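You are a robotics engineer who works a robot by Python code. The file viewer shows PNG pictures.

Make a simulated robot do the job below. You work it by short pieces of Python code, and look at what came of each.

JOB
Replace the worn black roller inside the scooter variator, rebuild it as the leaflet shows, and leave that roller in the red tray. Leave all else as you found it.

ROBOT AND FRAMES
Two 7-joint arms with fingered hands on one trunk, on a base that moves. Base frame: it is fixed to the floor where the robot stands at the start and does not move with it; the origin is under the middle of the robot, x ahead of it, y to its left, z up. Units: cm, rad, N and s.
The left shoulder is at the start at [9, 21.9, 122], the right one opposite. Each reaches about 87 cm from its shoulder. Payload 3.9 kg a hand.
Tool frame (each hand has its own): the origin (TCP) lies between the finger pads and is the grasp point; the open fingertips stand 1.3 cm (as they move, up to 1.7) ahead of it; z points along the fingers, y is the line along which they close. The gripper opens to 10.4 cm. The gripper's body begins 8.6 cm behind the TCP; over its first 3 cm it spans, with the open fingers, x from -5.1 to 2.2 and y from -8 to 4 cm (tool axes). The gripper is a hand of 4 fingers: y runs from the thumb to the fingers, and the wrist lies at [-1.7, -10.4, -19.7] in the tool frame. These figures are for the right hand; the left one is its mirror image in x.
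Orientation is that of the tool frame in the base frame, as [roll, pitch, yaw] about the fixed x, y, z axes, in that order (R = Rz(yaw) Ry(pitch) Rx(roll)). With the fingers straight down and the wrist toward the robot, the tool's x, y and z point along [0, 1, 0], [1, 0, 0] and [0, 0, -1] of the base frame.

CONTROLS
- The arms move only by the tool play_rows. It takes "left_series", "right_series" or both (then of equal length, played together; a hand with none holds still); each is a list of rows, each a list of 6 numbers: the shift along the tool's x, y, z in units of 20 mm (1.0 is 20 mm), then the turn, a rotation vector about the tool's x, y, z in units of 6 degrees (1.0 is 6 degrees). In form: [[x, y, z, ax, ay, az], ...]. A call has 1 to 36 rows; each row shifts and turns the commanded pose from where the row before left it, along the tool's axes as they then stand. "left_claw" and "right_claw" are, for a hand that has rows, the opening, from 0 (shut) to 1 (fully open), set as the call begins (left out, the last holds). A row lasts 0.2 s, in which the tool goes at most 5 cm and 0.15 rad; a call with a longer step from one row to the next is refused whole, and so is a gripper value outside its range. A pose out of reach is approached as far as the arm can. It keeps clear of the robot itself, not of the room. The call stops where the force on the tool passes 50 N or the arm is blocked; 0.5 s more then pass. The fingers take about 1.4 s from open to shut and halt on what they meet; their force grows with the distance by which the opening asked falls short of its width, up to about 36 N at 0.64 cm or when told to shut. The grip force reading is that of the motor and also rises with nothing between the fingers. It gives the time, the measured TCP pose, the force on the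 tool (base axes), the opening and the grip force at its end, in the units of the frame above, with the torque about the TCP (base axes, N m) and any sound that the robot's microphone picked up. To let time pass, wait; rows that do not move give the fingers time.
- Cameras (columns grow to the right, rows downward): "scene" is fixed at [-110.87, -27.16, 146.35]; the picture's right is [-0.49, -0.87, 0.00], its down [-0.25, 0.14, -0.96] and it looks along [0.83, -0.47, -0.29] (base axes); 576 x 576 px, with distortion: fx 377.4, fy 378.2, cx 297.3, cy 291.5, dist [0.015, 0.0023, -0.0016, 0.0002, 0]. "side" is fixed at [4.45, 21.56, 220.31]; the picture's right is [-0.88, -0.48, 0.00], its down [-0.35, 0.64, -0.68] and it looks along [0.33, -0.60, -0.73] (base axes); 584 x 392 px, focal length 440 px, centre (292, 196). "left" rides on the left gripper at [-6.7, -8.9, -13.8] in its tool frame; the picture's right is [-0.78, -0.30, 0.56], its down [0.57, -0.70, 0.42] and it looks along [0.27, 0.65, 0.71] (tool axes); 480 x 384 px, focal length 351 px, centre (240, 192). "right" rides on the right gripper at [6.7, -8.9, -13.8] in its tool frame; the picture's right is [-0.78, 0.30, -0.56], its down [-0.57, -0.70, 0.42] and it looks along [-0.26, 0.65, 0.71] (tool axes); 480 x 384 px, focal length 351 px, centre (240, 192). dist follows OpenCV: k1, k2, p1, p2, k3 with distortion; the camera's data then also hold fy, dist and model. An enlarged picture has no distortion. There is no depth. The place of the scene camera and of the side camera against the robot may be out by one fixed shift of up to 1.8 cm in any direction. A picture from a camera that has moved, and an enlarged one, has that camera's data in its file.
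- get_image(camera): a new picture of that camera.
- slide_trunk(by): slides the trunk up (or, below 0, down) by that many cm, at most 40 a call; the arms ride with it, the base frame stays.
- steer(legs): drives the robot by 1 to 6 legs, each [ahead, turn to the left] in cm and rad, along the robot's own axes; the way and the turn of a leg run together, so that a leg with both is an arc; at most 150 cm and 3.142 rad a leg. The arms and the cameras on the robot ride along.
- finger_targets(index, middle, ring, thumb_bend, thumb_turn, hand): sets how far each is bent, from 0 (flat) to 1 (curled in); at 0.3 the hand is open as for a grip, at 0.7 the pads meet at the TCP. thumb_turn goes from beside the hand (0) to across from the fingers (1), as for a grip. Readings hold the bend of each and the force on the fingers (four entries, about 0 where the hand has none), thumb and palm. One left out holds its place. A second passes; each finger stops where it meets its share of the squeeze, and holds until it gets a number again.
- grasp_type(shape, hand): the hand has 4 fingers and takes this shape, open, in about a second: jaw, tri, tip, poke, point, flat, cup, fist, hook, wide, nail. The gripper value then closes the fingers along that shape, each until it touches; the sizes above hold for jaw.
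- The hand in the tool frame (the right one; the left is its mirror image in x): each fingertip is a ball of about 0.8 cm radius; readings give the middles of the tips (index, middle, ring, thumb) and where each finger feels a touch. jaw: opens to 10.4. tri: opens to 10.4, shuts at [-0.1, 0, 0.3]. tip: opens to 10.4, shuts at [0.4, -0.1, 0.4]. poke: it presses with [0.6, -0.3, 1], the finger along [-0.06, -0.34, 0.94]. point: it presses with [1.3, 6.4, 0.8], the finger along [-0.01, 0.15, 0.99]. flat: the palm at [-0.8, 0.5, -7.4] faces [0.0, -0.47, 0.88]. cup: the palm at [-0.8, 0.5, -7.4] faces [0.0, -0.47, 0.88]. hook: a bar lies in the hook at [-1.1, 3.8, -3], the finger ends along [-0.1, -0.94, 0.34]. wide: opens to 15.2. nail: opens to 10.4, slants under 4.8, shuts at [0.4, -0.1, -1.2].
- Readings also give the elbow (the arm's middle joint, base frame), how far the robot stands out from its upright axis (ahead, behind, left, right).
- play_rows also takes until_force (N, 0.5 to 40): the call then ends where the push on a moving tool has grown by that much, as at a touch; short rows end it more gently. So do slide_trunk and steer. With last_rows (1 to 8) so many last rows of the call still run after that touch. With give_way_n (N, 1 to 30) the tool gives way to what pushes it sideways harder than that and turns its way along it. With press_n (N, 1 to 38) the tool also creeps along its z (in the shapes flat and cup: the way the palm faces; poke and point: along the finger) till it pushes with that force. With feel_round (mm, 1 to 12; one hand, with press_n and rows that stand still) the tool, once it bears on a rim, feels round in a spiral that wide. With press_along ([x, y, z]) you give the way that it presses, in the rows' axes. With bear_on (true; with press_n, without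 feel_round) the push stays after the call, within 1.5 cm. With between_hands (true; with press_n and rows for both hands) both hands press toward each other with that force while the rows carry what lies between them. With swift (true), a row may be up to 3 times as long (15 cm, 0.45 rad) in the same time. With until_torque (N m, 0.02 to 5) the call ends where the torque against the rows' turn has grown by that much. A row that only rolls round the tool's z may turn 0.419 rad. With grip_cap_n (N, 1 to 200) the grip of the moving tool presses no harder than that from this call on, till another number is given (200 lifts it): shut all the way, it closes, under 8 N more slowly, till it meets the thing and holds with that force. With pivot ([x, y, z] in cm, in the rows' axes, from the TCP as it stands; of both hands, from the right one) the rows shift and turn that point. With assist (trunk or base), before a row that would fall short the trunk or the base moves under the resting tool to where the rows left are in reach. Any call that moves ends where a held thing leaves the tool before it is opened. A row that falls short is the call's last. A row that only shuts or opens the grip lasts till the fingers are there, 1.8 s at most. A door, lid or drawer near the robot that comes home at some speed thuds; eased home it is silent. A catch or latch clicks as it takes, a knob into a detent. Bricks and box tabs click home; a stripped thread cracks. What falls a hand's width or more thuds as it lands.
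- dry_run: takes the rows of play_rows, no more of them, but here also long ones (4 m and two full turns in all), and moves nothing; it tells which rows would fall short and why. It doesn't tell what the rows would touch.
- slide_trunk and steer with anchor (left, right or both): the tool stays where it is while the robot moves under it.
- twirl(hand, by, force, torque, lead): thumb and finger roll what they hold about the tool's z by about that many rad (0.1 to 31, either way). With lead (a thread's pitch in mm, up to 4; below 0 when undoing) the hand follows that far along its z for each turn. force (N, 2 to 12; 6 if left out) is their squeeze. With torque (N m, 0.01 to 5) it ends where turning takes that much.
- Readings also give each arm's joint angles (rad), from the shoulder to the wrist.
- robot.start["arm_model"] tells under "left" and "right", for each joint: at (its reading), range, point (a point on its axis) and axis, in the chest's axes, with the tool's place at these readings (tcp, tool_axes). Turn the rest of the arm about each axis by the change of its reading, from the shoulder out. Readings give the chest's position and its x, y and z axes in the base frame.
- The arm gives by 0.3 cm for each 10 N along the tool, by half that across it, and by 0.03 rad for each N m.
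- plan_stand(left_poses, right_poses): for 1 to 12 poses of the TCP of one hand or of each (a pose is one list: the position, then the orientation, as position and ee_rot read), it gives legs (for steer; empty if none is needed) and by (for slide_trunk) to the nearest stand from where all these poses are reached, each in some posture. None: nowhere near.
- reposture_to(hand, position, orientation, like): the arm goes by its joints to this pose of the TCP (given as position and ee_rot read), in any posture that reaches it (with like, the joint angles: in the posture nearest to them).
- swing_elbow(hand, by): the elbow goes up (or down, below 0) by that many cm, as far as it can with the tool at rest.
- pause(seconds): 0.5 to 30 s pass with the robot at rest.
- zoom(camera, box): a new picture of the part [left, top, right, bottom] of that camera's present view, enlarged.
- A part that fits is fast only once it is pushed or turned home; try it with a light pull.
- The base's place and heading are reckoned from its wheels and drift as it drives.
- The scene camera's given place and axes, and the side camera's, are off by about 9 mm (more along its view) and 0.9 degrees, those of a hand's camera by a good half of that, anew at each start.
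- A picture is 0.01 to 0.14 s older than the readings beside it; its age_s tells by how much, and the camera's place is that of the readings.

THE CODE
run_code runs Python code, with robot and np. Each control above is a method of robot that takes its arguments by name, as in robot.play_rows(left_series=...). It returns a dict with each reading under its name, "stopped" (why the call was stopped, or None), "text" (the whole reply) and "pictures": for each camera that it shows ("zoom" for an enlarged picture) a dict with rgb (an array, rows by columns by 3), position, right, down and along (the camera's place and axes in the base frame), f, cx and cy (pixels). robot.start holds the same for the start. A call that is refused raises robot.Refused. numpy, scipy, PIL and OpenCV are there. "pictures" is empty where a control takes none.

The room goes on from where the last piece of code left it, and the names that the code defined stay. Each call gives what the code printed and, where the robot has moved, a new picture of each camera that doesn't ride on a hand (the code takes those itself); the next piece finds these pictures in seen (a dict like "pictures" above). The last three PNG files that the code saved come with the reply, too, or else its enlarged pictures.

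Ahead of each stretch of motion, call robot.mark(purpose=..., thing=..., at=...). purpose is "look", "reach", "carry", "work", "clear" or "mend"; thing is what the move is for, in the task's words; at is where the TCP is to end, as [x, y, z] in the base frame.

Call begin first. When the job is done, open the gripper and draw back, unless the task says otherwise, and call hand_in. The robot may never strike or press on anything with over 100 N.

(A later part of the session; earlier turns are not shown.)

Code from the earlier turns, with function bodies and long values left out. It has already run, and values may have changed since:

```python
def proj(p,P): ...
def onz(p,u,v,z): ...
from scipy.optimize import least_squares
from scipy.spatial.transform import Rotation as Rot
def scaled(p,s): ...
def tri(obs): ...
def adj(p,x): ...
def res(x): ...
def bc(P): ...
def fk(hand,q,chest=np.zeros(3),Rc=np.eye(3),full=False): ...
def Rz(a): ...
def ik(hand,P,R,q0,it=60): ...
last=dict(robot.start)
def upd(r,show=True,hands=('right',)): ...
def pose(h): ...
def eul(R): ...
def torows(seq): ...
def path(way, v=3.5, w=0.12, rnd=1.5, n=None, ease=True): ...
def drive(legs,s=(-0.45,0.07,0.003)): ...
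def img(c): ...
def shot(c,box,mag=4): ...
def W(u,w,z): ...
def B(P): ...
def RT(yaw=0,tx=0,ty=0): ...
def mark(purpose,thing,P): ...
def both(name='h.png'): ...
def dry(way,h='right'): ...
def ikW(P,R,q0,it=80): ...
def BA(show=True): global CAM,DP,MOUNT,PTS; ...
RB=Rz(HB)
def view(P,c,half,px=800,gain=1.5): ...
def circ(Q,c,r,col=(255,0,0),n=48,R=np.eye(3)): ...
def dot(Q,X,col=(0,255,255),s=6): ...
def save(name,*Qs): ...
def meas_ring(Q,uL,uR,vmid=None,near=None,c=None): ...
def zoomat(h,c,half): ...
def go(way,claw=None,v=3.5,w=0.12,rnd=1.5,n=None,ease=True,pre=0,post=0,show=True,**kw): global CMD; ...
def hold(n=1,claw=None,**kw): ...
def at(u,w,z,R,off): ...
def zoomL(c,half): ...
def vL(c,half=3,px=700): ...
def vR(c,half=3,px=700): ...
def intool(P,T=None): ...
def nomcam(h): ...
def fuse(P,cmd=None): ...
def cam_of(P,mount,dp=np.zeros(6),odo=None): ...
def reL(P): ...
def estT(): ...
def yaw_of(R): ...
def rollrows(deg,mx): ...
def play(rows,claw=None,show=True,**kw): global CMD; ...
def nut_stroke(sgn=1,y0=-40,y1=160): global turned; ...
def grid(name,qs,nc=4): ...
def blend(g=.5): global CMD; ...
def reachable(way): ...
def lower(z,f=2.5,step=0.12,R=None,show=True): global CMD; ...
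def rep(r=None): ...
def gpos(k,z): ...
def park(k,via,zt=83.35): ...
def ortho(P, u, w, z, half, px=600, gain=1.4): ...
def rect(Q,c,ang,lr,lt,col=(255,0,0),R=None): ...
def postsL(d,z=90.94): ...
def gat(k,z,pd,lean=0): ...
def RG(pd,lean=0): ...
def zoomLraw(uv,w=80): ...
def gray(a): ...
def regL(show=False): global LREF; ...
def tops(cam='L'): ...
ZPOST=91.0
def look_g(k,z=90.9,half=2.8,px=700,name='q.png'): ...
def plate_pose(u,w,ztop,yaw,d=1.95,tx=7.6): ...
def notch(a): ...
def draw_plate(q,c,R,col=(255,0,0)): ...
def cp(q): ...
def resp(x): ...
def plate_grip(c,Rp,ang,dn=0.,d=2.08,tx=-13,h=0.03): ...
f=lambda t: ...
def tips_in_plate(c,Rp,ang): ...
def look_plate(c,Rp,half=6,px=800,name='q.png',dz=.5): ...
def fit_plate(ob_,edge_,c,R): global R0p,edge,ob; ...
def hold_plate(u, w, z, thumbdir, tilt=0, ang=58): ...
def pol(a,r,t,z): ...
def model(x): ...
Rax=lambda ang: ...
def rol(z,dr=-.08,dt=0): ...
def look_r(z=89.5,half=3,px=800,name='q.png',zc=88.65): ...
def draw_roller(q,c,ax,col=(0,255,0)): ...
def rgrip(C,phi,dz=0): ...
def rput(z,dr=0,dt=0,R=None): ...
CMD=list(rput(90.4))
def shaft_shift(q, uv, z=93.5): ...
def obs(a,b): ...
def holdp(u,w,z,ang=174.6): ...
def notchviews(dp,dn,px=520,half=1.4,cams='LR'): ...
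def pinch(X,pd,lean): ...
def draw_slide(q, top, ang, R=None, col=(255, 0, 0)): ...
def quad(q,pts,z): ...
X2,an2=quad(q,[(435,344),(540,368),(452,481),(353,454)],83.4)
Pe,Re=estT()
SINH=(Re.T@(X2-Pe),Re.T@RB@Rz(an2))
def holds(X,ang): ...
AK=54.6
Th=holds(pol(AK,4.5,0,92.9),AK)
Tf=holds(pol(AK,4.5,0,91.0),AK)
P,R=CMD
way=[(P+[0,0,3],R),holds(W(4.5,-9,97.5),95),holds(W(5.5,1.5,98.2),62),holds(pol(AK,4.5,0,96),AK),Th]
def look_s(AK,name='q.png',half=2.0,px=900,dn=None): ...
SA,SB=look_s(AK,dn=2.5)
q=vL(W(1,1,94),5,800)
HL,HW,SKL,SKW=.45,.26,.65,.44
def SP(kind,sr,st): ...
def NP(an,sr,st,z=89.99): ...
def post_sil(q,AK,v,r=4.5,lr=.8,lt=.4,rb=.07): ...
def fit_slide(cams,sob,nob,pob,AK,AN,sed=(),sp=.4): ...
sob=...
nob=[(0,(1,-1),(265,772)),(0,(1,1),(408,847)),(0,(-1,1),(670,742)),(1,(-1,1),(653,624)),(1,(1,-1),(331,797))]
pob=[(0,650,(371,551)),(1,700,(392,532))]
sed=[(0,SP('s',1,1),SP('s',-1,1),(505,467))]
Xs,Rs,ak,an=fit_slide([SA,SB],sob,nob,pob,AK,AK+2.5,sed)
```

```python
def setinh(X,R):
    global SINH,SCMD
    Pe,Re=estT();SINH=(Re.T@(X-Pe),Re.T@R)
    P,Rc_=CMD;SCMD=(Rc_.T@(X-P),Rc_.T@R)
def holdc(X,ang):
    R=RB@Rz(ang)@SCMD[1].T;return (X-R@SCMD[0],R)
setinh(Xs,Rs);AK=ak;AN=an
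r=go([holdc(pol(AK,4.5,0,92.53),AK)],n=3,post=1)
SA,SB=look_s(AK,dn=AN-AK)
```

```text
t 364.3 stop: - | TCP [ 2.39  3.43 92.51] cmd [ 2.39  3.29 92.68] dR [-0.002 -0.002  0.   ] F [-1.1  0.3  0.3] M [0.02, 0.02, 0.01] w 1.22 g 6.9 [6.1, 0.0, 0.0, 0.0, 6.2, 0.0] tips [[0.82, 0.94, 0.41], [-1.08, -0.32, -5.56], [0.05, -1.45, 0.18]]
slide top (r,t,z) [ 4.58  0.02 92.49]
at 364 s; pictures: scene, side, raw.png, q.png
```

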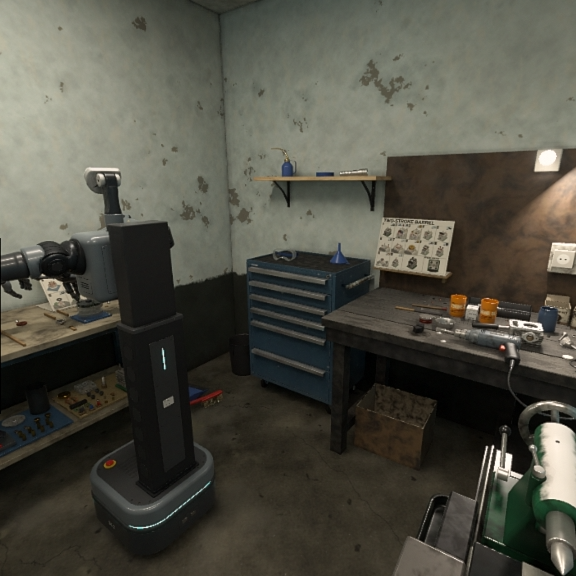

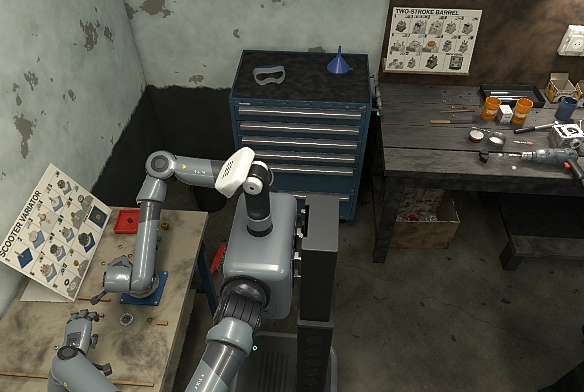

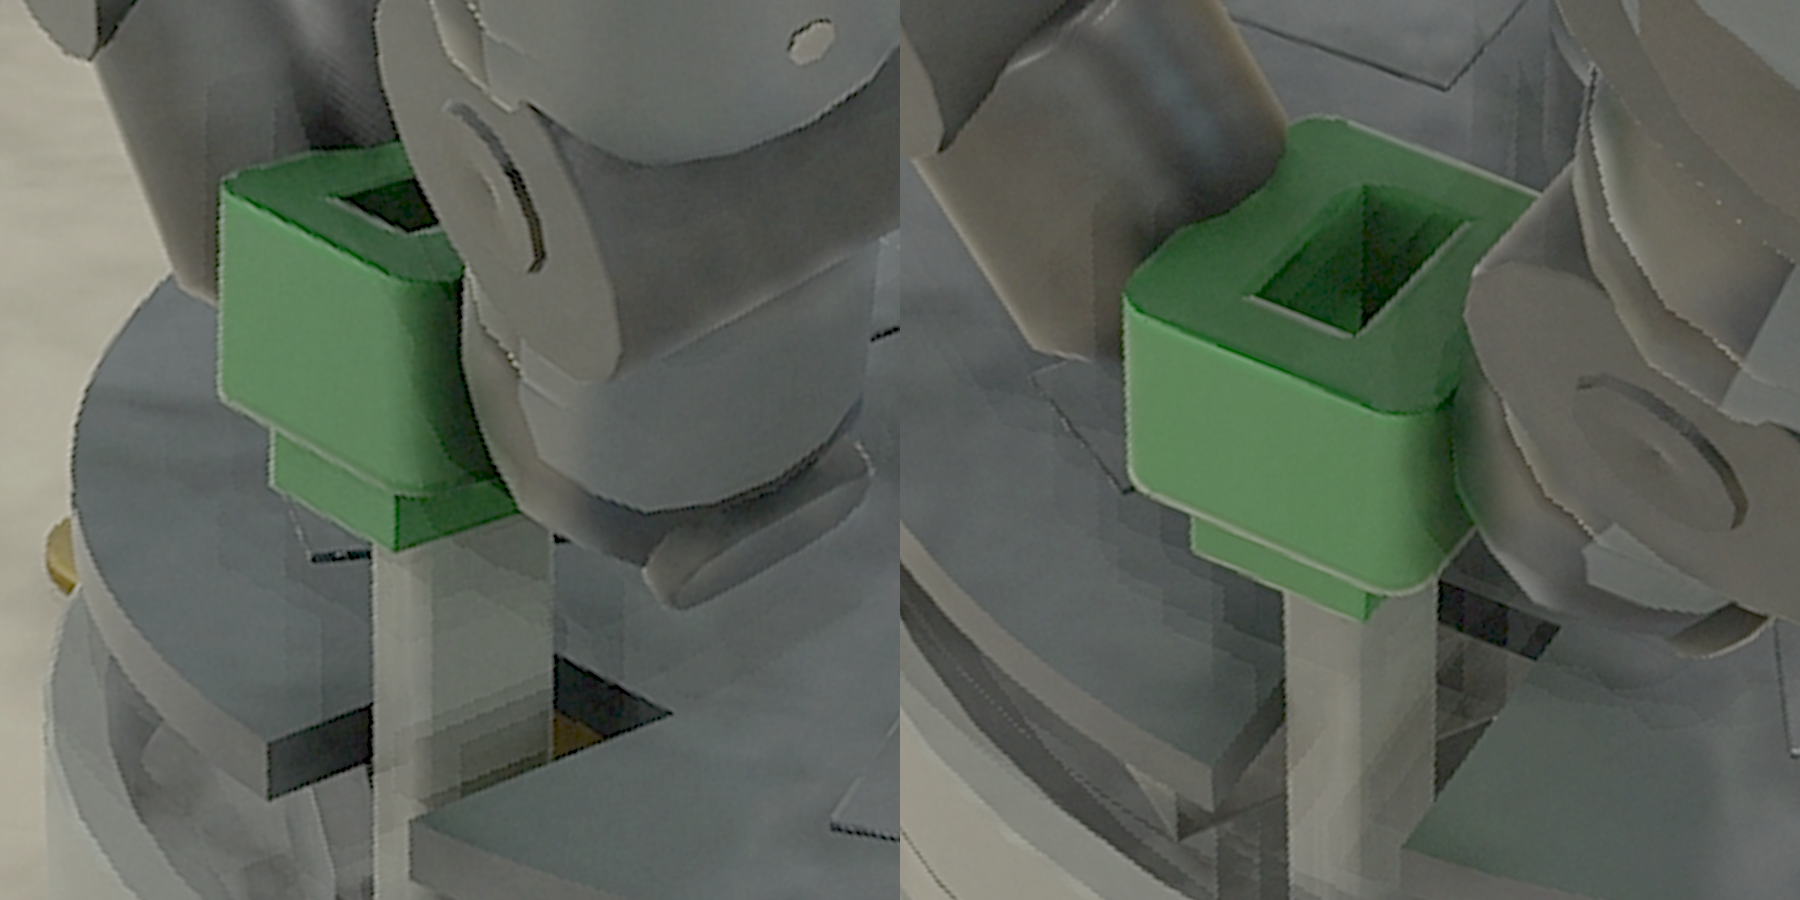

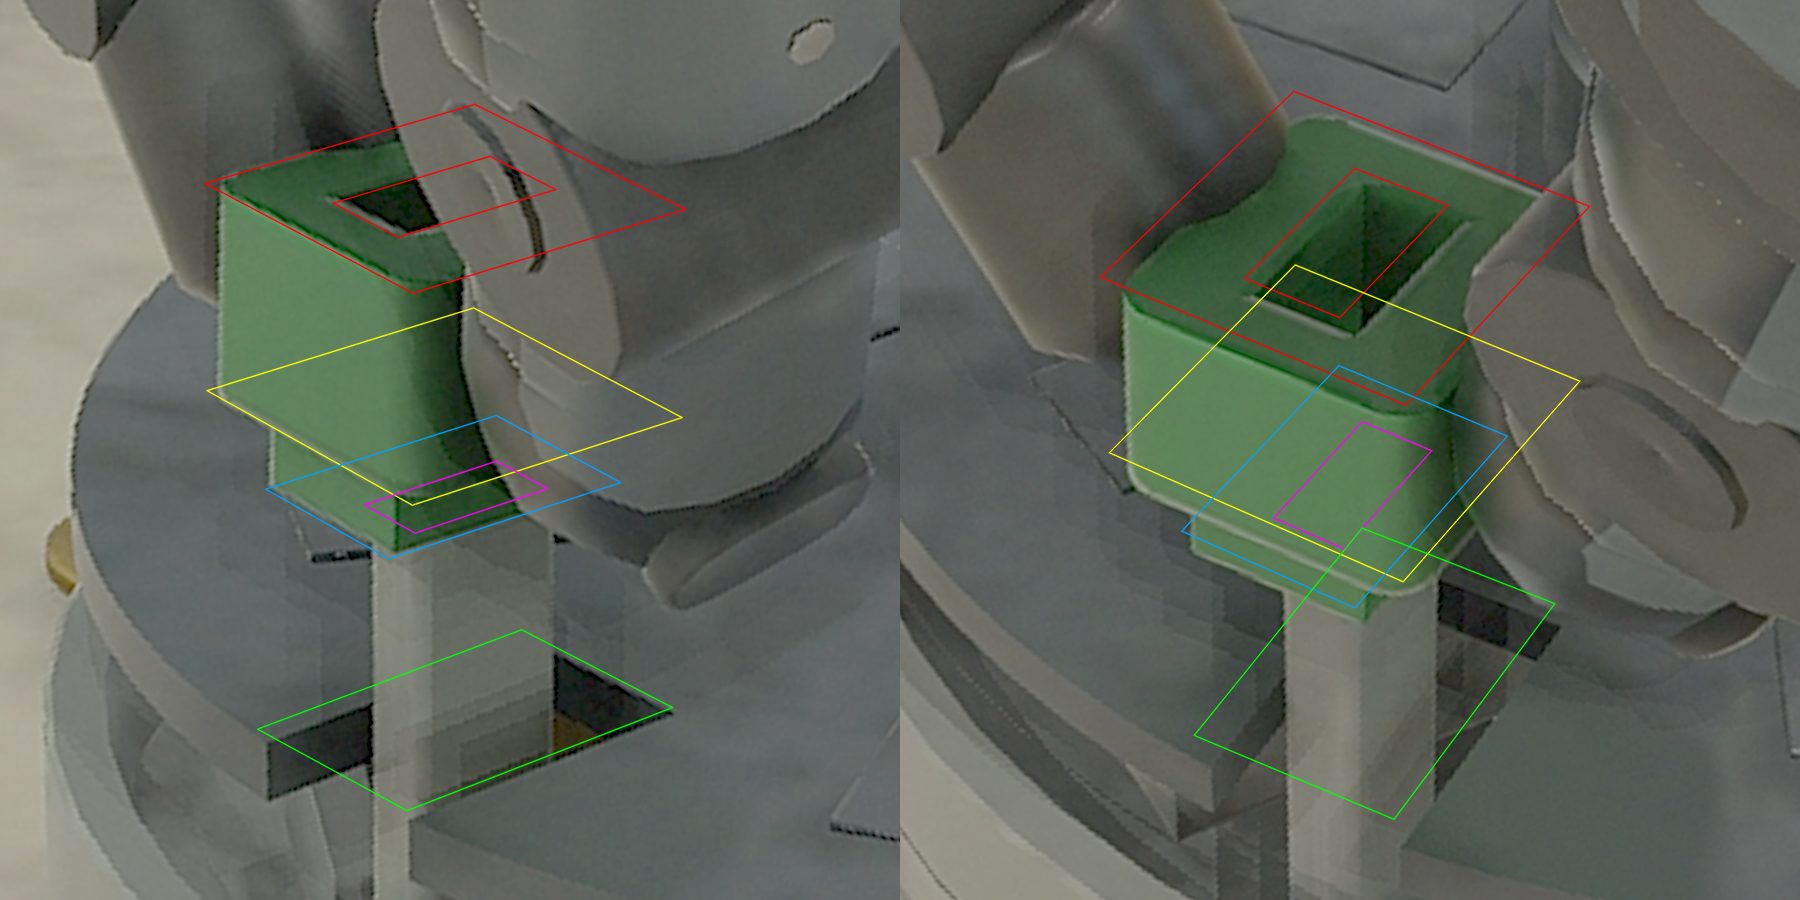

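```python
sob=[(0,('s',1,-1),(271,486)),(0,('s',1,1),(397,552)),(0,('h',1,-1),(333,198)),(0,('h',1,1),(408,234)),(1,('h',-1,-1),(464,184)),(1,('h',-1,1),(571,221)),(1,('h',1,1),(456,337)),(1,('h',1,-1),(347,297)),(1,('s',1,-1),(293,552)),(1,('s',1,1),(467,621))]
nob=[(0,(1,-1),(268,743)),(0,(1,1),(411,818)),(0,(-1,1),(673,713)),(1,(-1,1),(660,627)),(1,(1,-1),(311,766)),(1,(1,1),(505,847))]
pob=[(0,620,(374,554)),(1,700,(386,536))]
sed=[(0,SP('s',1,1),SP('s',-1,1),(520,513))]
Xs,Rs,ak,an=fit_slide([SA,SB],sob,nob,pob,AK,AN,sed,sp=.15)
```

```text
res [ 0.9  0.  -0.8  0.4  0.6 -0.5 -0.1 -0.1 -0.6 -1.  -1.7  0.2  0.2  0.5  1.3 -0.6  0.8 -0.4 -0.4  1.7 -0.6 -1.2  1.1  0.5  1.4  1.1  0.9  0.7 -1.5 -1.2 -0.1
 -0.4 -1.4 -0.1  0.3  0.4  0.2]
cam [ 0.02  0.02  0.04  0.07 -0.05  0.1 ] post 55.02 notch 57.37
top [ 4.581  0.026 92.552] bottom [ 4.599  0.031 91.152] rot(deg; r,t,z) [ 0.2 -0.7  0.2] sd [0.018 0.021 0.018 0.008 0.007 0.009]
at 364 s; pictures: q.png
```

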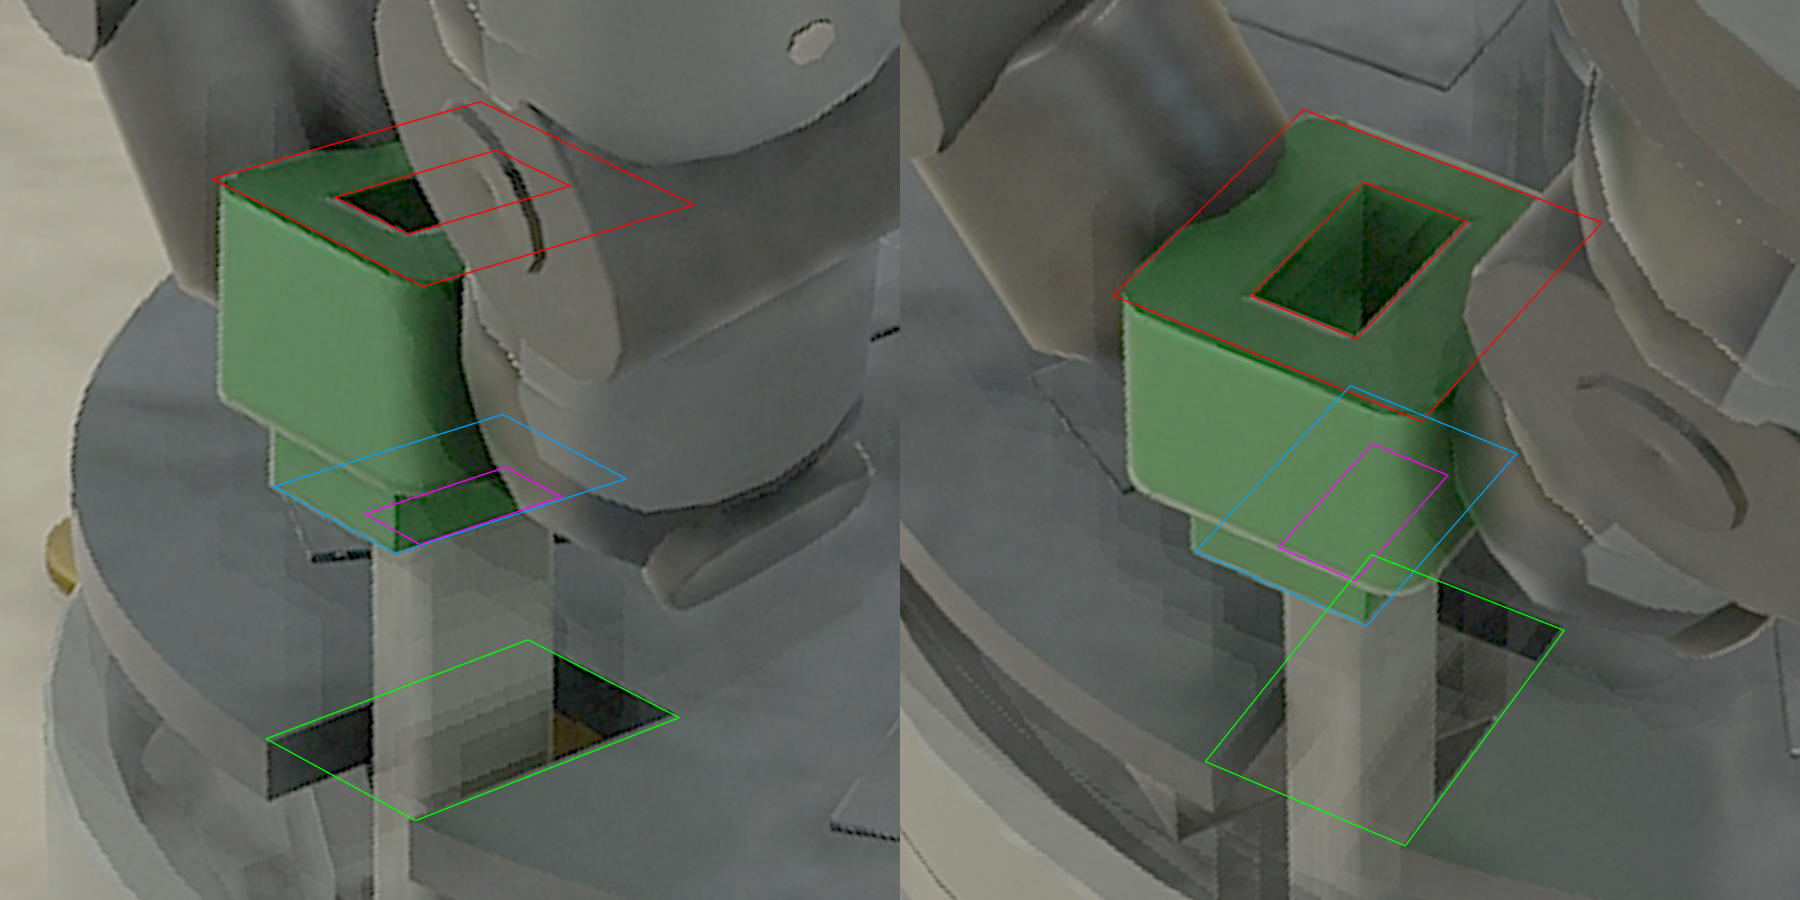

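```python
setinh(Xs,Rs);AK=ak;AN=an
P,R=CMD;sh=RB@Rz(AK)@[-.095,-.03,0]
r=go([(P+sh+[0,0,-.05],R)],n=1,ease=False,show=False)
r=lower(CMD[0][2]-0.75,f=2.2,step=0.11)
SA,SB=look_s(AK,dn=AN-AK)
```

```text
t 366.5 stop: - | TCP [ 2.34  3.32 91.95] cmd [ 2.36  3.2  91.88] dR [-0.002 -0.002 -0.   ] F [-0.4 -0.3  1.2] M [0.04, -0.01, 0.0] w 1.22 g 7.7 [6.1, 0.1, 0.0, 0.1, 6.2, 0.1] tips [[0.82, 0.94, 0.41], [-1.08, -0.32, -5.56], [0.05, -1.45, 0.18]]
slide top (r,t,z) [ 4.47  0.   92.  ]
at 367 s; pictures: scene, side, raw.png, q.png
```

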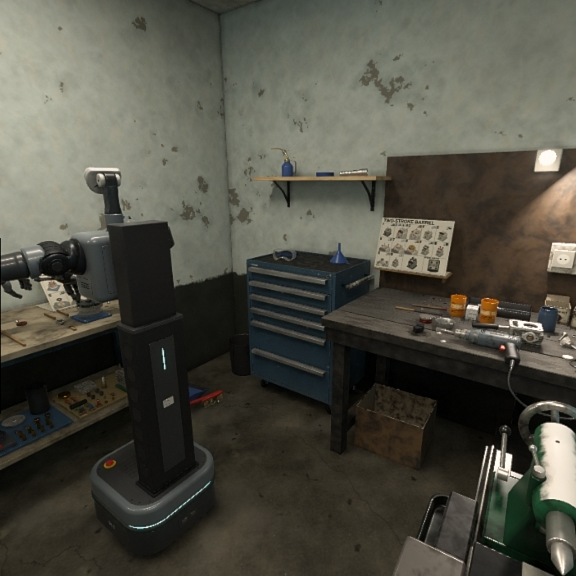

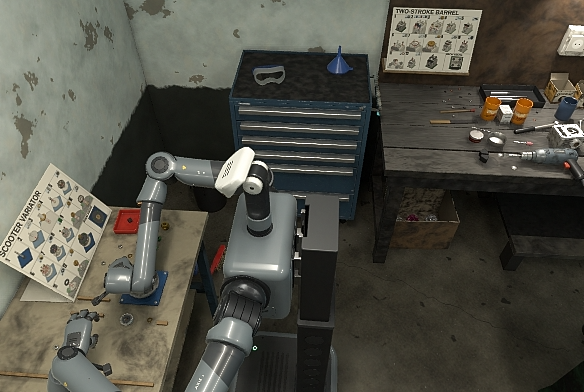

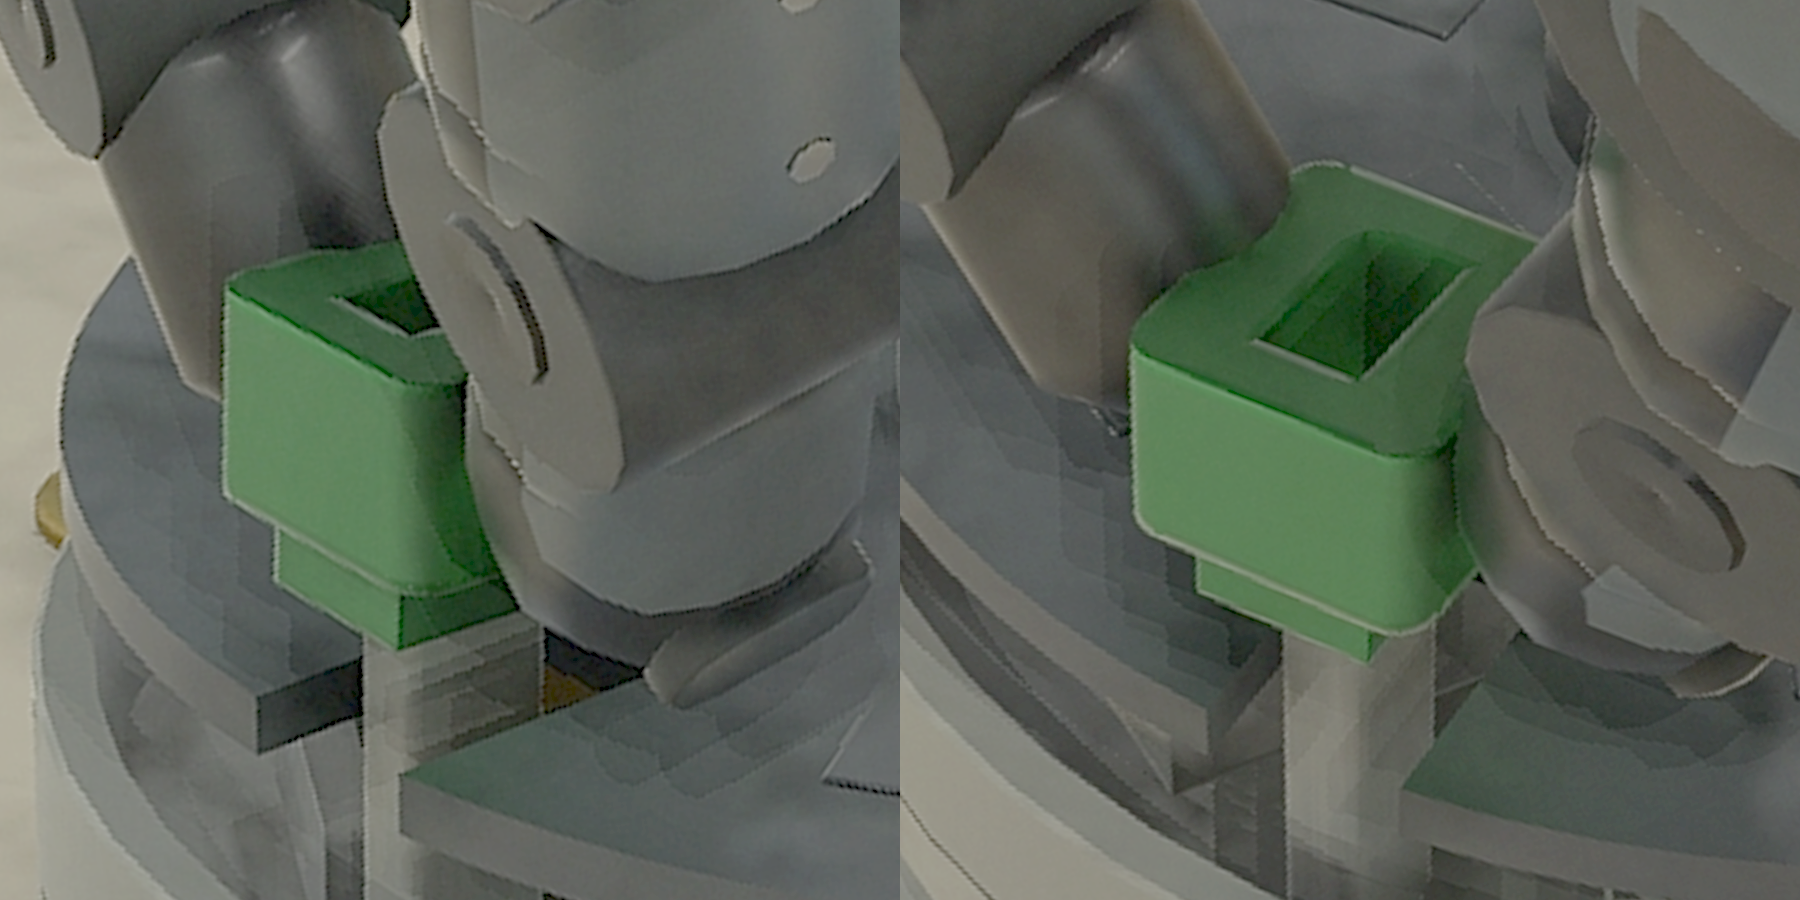

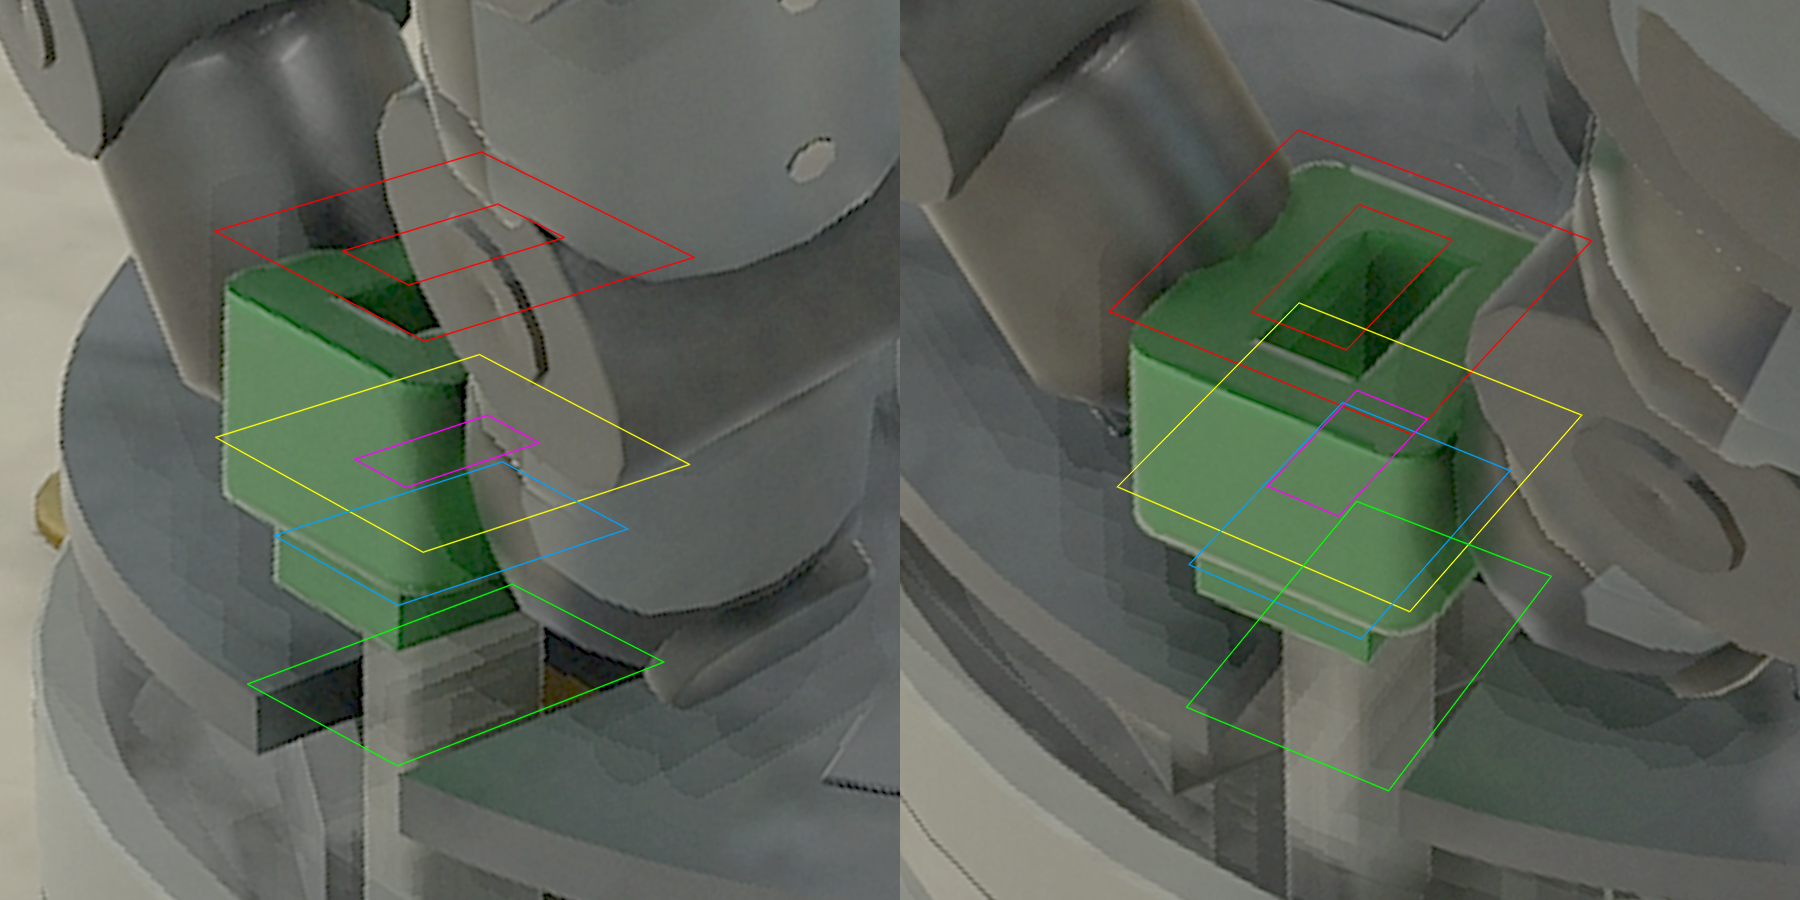

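```python
P,R=CMD
Rr_=Rot.from_rotvec([0,0,np.radians(3.1)]).as_matrix();O_=W(0,0,0)
r=go([(O_+Rr_@(P-O_)+[0,0,-.15],Rr_@R)],n=2,ease=False,post=1)
SA,SB=look_s(AN,dn=0)
```

```text
t 367.5 stop: - | TCP [ 2.31  3.44 91.61] cmd [ 2.18  3.32 91.73] dR [-0.002 -0.001  0.001] F [0.  0.3 0.5] M [-0.01, 0.0, -0.01] w 1.18 g 7.4 [6.1, 0.0, 0.1, 0.0, 5.8, 0.0] tips [[0.82, 0.94, 0.41], [-1.13, -0.27, -5.7], [0.05, -1.45, 0.18]]
slide top (r,t,z) [ 4.54 -0.06 91.65]
at 368 s; pictures: scene, side, raw.png, q.png
```

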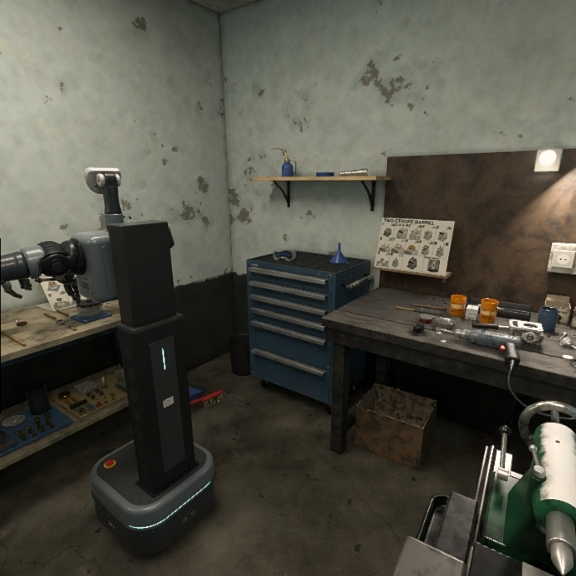

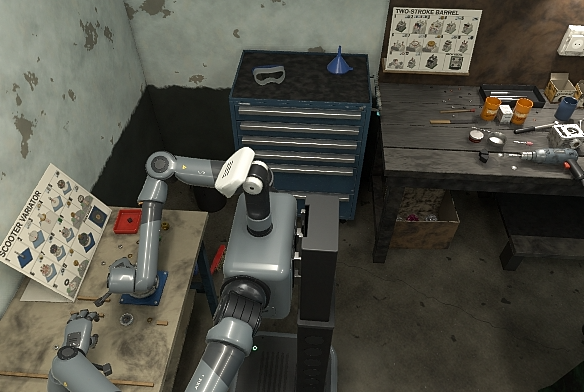

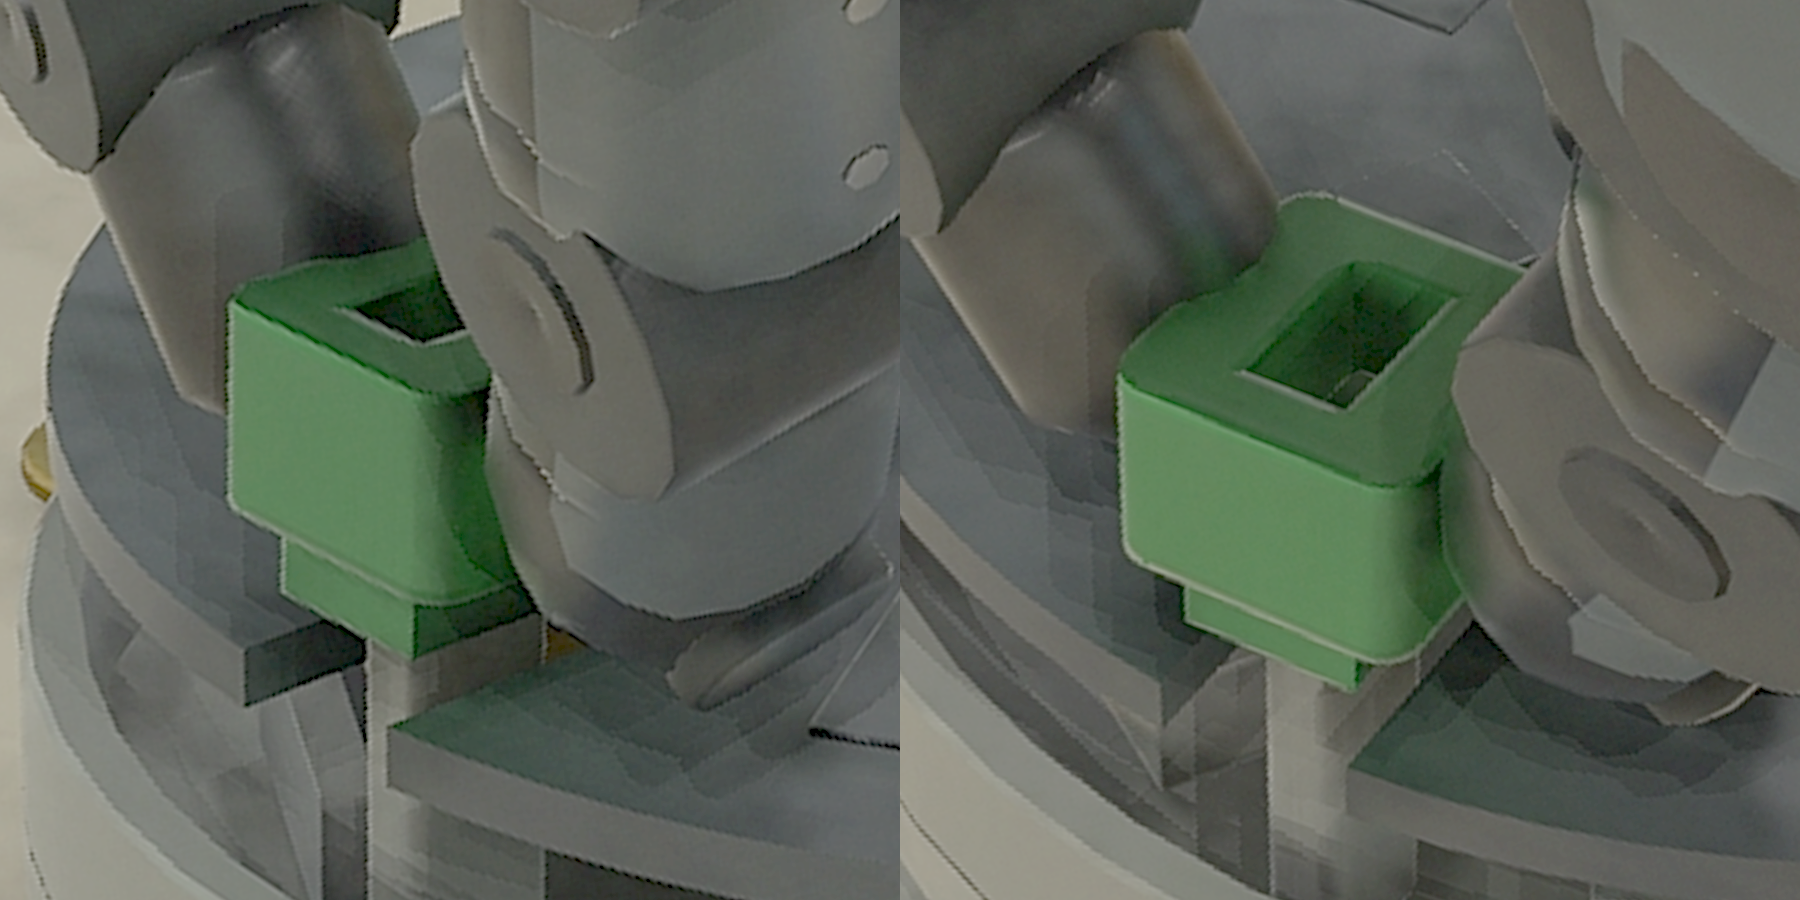

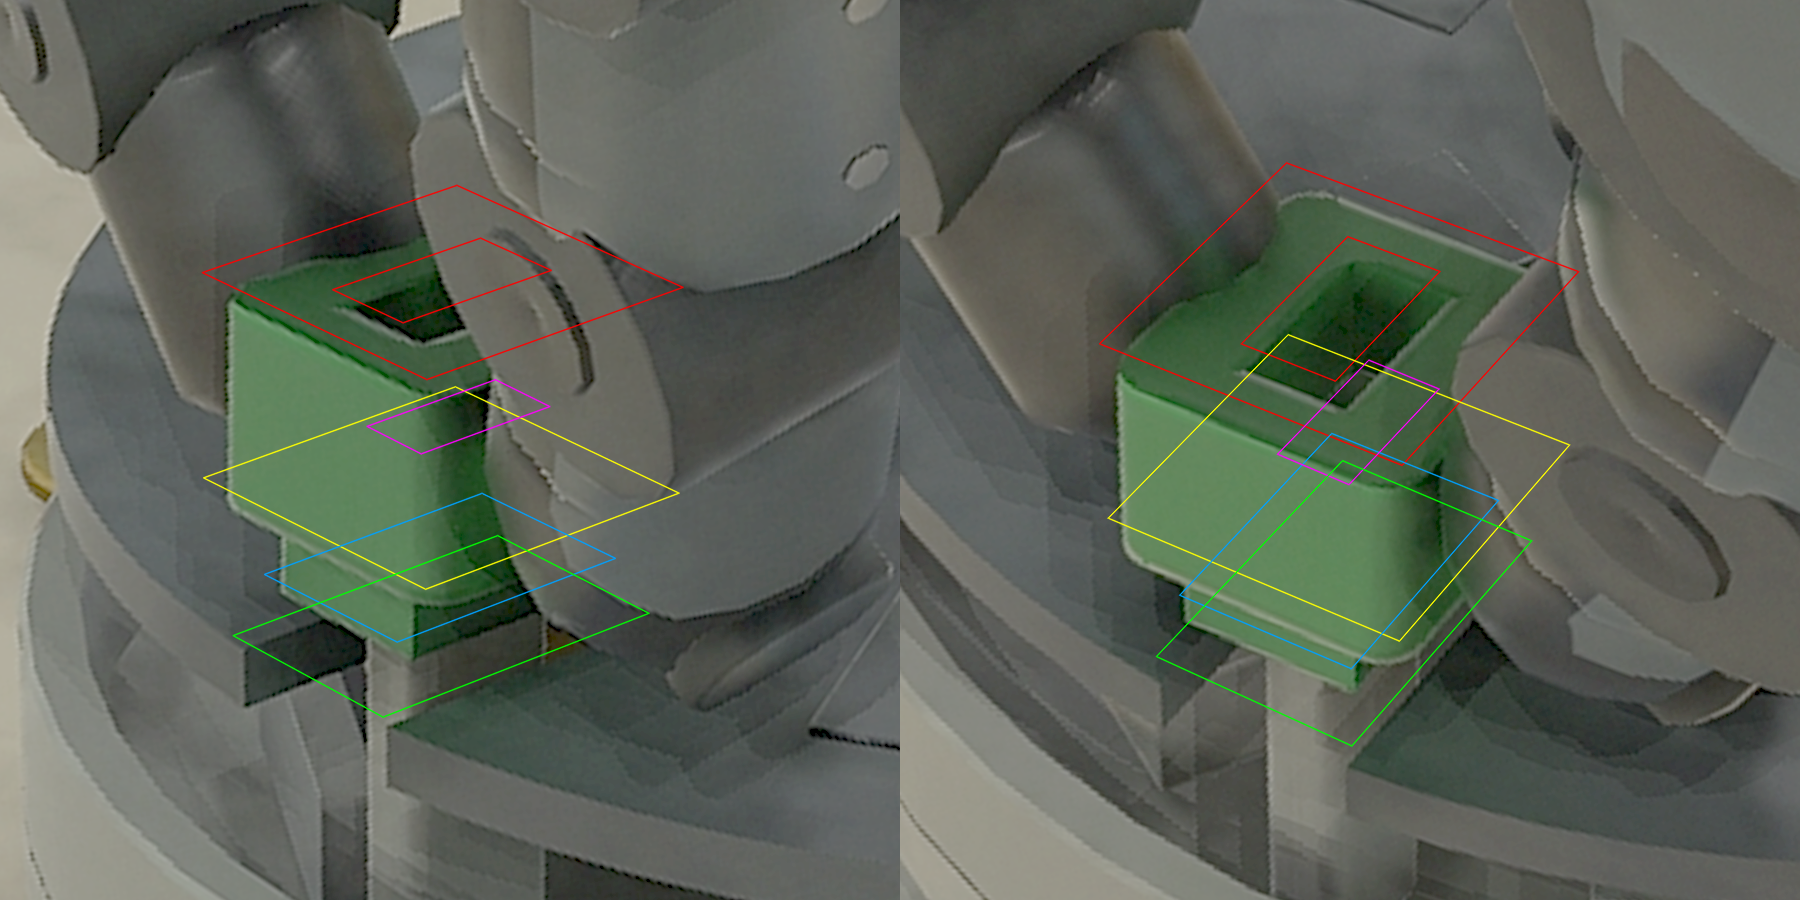

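```python
sob=[(0,('s',1,-1),(283,592)),(0,('s',1,1),(413,659)),(0,('h',1,-1),(340,309)),(0,('h',1,1),(419,345)),(1,('h',-1,-1),(452,262)),(1,('h',-1,1),(557,297)),(1,('h',1,1),(444,410)),(1,('h',1,-1),(337,372)),(1,('s',1,-1),(285,623)),(1,('s',1,1),(456,691))]
nob=[(0,(1,-1),(245,649)),(0,(1,1),(388,728)),(1,(1,-1),(262,681)),(1,(1,1),(449,770))]
pob=[(0,690,(366,545)),(1,860,(371,517))]
sed=[(0,SP('s',1,1),SP('s',-1,1),(535,612))]
Xs,Rs,ak,an=fit_slide([SA,SB],sob,nob,pob,AK+1.5,AN,sed,sp=1)
print('bottom vs notch',np.round(B(Xs-1.4*Rs[:,2])@Rz(an),3))
```

```text
res [-0.1  0.6 -0.6  0.2  0.7 -0.6  0.  -0.4 -0.3 -1.1 -1.8  0.4 -0.2  0.9  1.2 -0.5  1.3 -0.7 -0.3  1.1 -0.7 -0.3  1.1  0.3 -1.3 -0.3  0.9 -0.1 -0.5  0.2 -0.3
  0.5 -0.1]
cam [ 0.03  0.01  0.05  0.03 -0.08  0.06] post 56.56 notch 57.44
top [ 4.499  0.013 91.608] bottom [ 4.512  0.025 90.208] rot(deg; r,t,z) [ 0.5 -0.5  1.4] sd [0.038 0.025 0.023 0.008 0.007 0.009]
bottom vs notch [ 4.512 -0.044 90.208]
at 368 s; pictures: q.png
```

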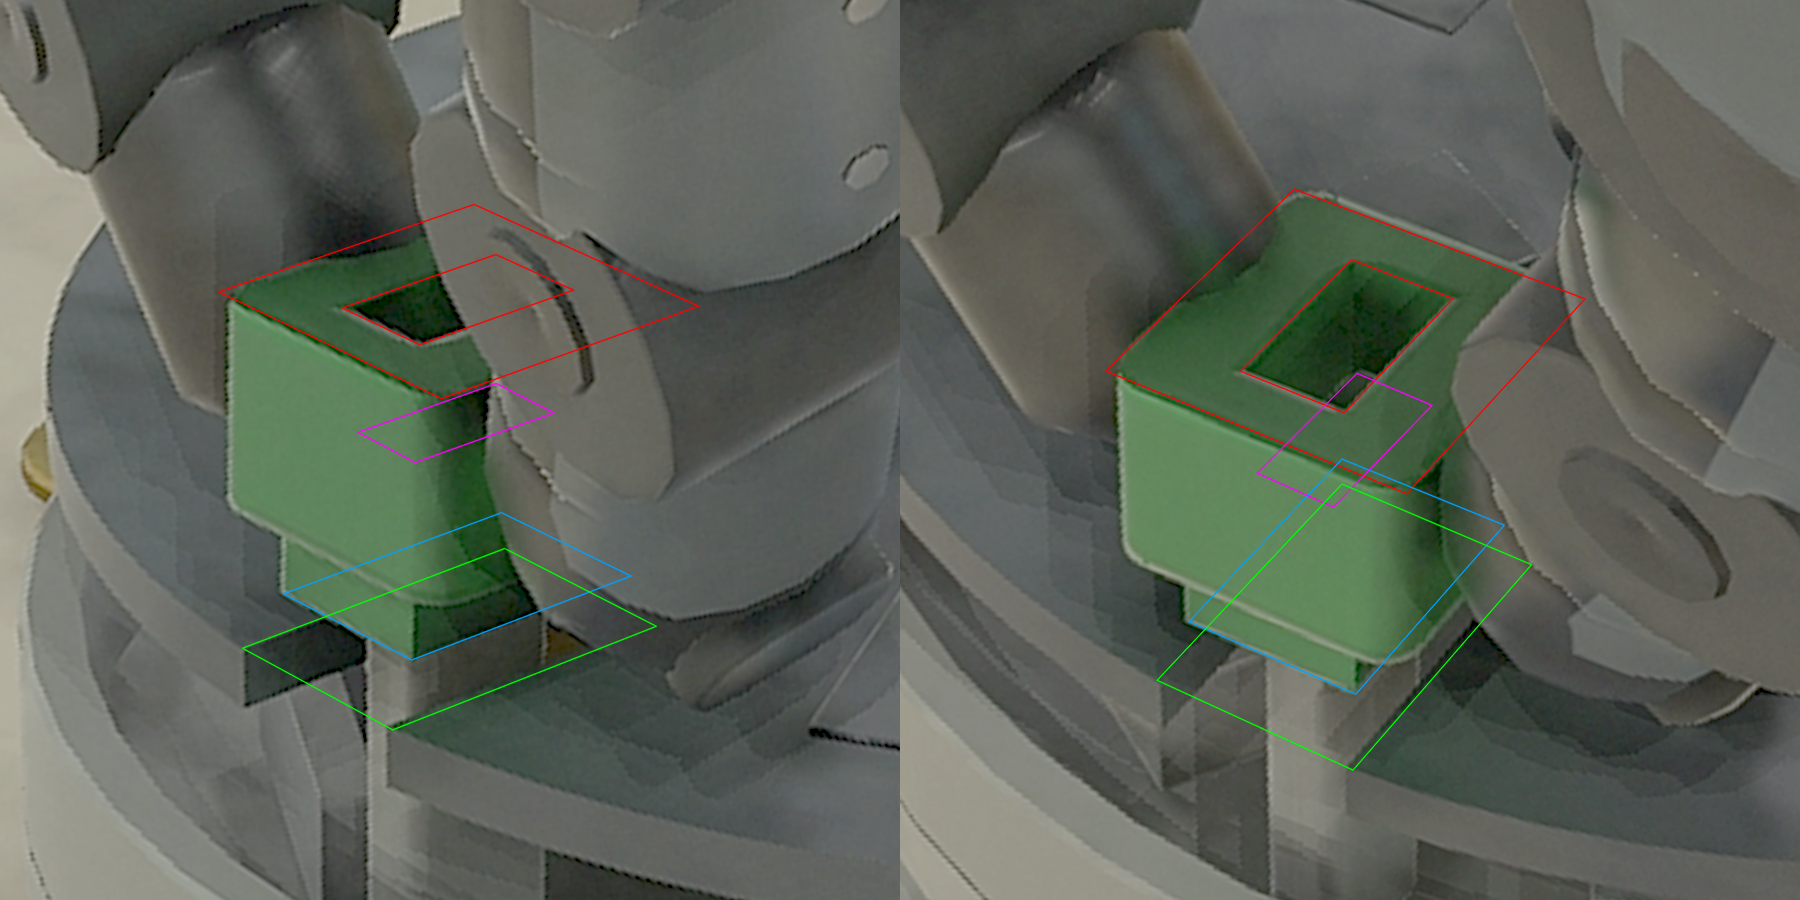

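```python
setinh(Xs,Rs)
P,R=CMD
r=go([(P+RB@Rz(an)@[0,.065,-.08],R)],n=1,ease=False,show=False)
r=lower(CMD[0][2]-0.5,f=2.5,step=0.1)
print(last['right_touch'])
SA,SB=look_s(an,dn=0)
```

```text
t 369.8 stop: stopped in row 5 (right hand): the force on the tool changed by as much as  | TCP [ 2.13  3.54 91.23] cmd [ 2.13  3.36 91.23] dR [-0.002 -0.     0.   ] F [ 0.2 -0.3  0.6] M [0.0, -0.04, 0.0] w 0.95 g 7.0 [6.3, 0.0, 0.1, 0.1, 6.4, 0.0] tips [[0.87, 1.09, 0.37], [-1.11, -0.24, -5.71], [0.03, -1.52, 0.34]]
[[0.6, 0.55, 0.39], None, None, [0.18, -1.02, 0.36]]
slide top (r,t,z) [ 4.48  0.15 91.23]
at 370 s; pictures: scene, side, raw.png, q.png
```

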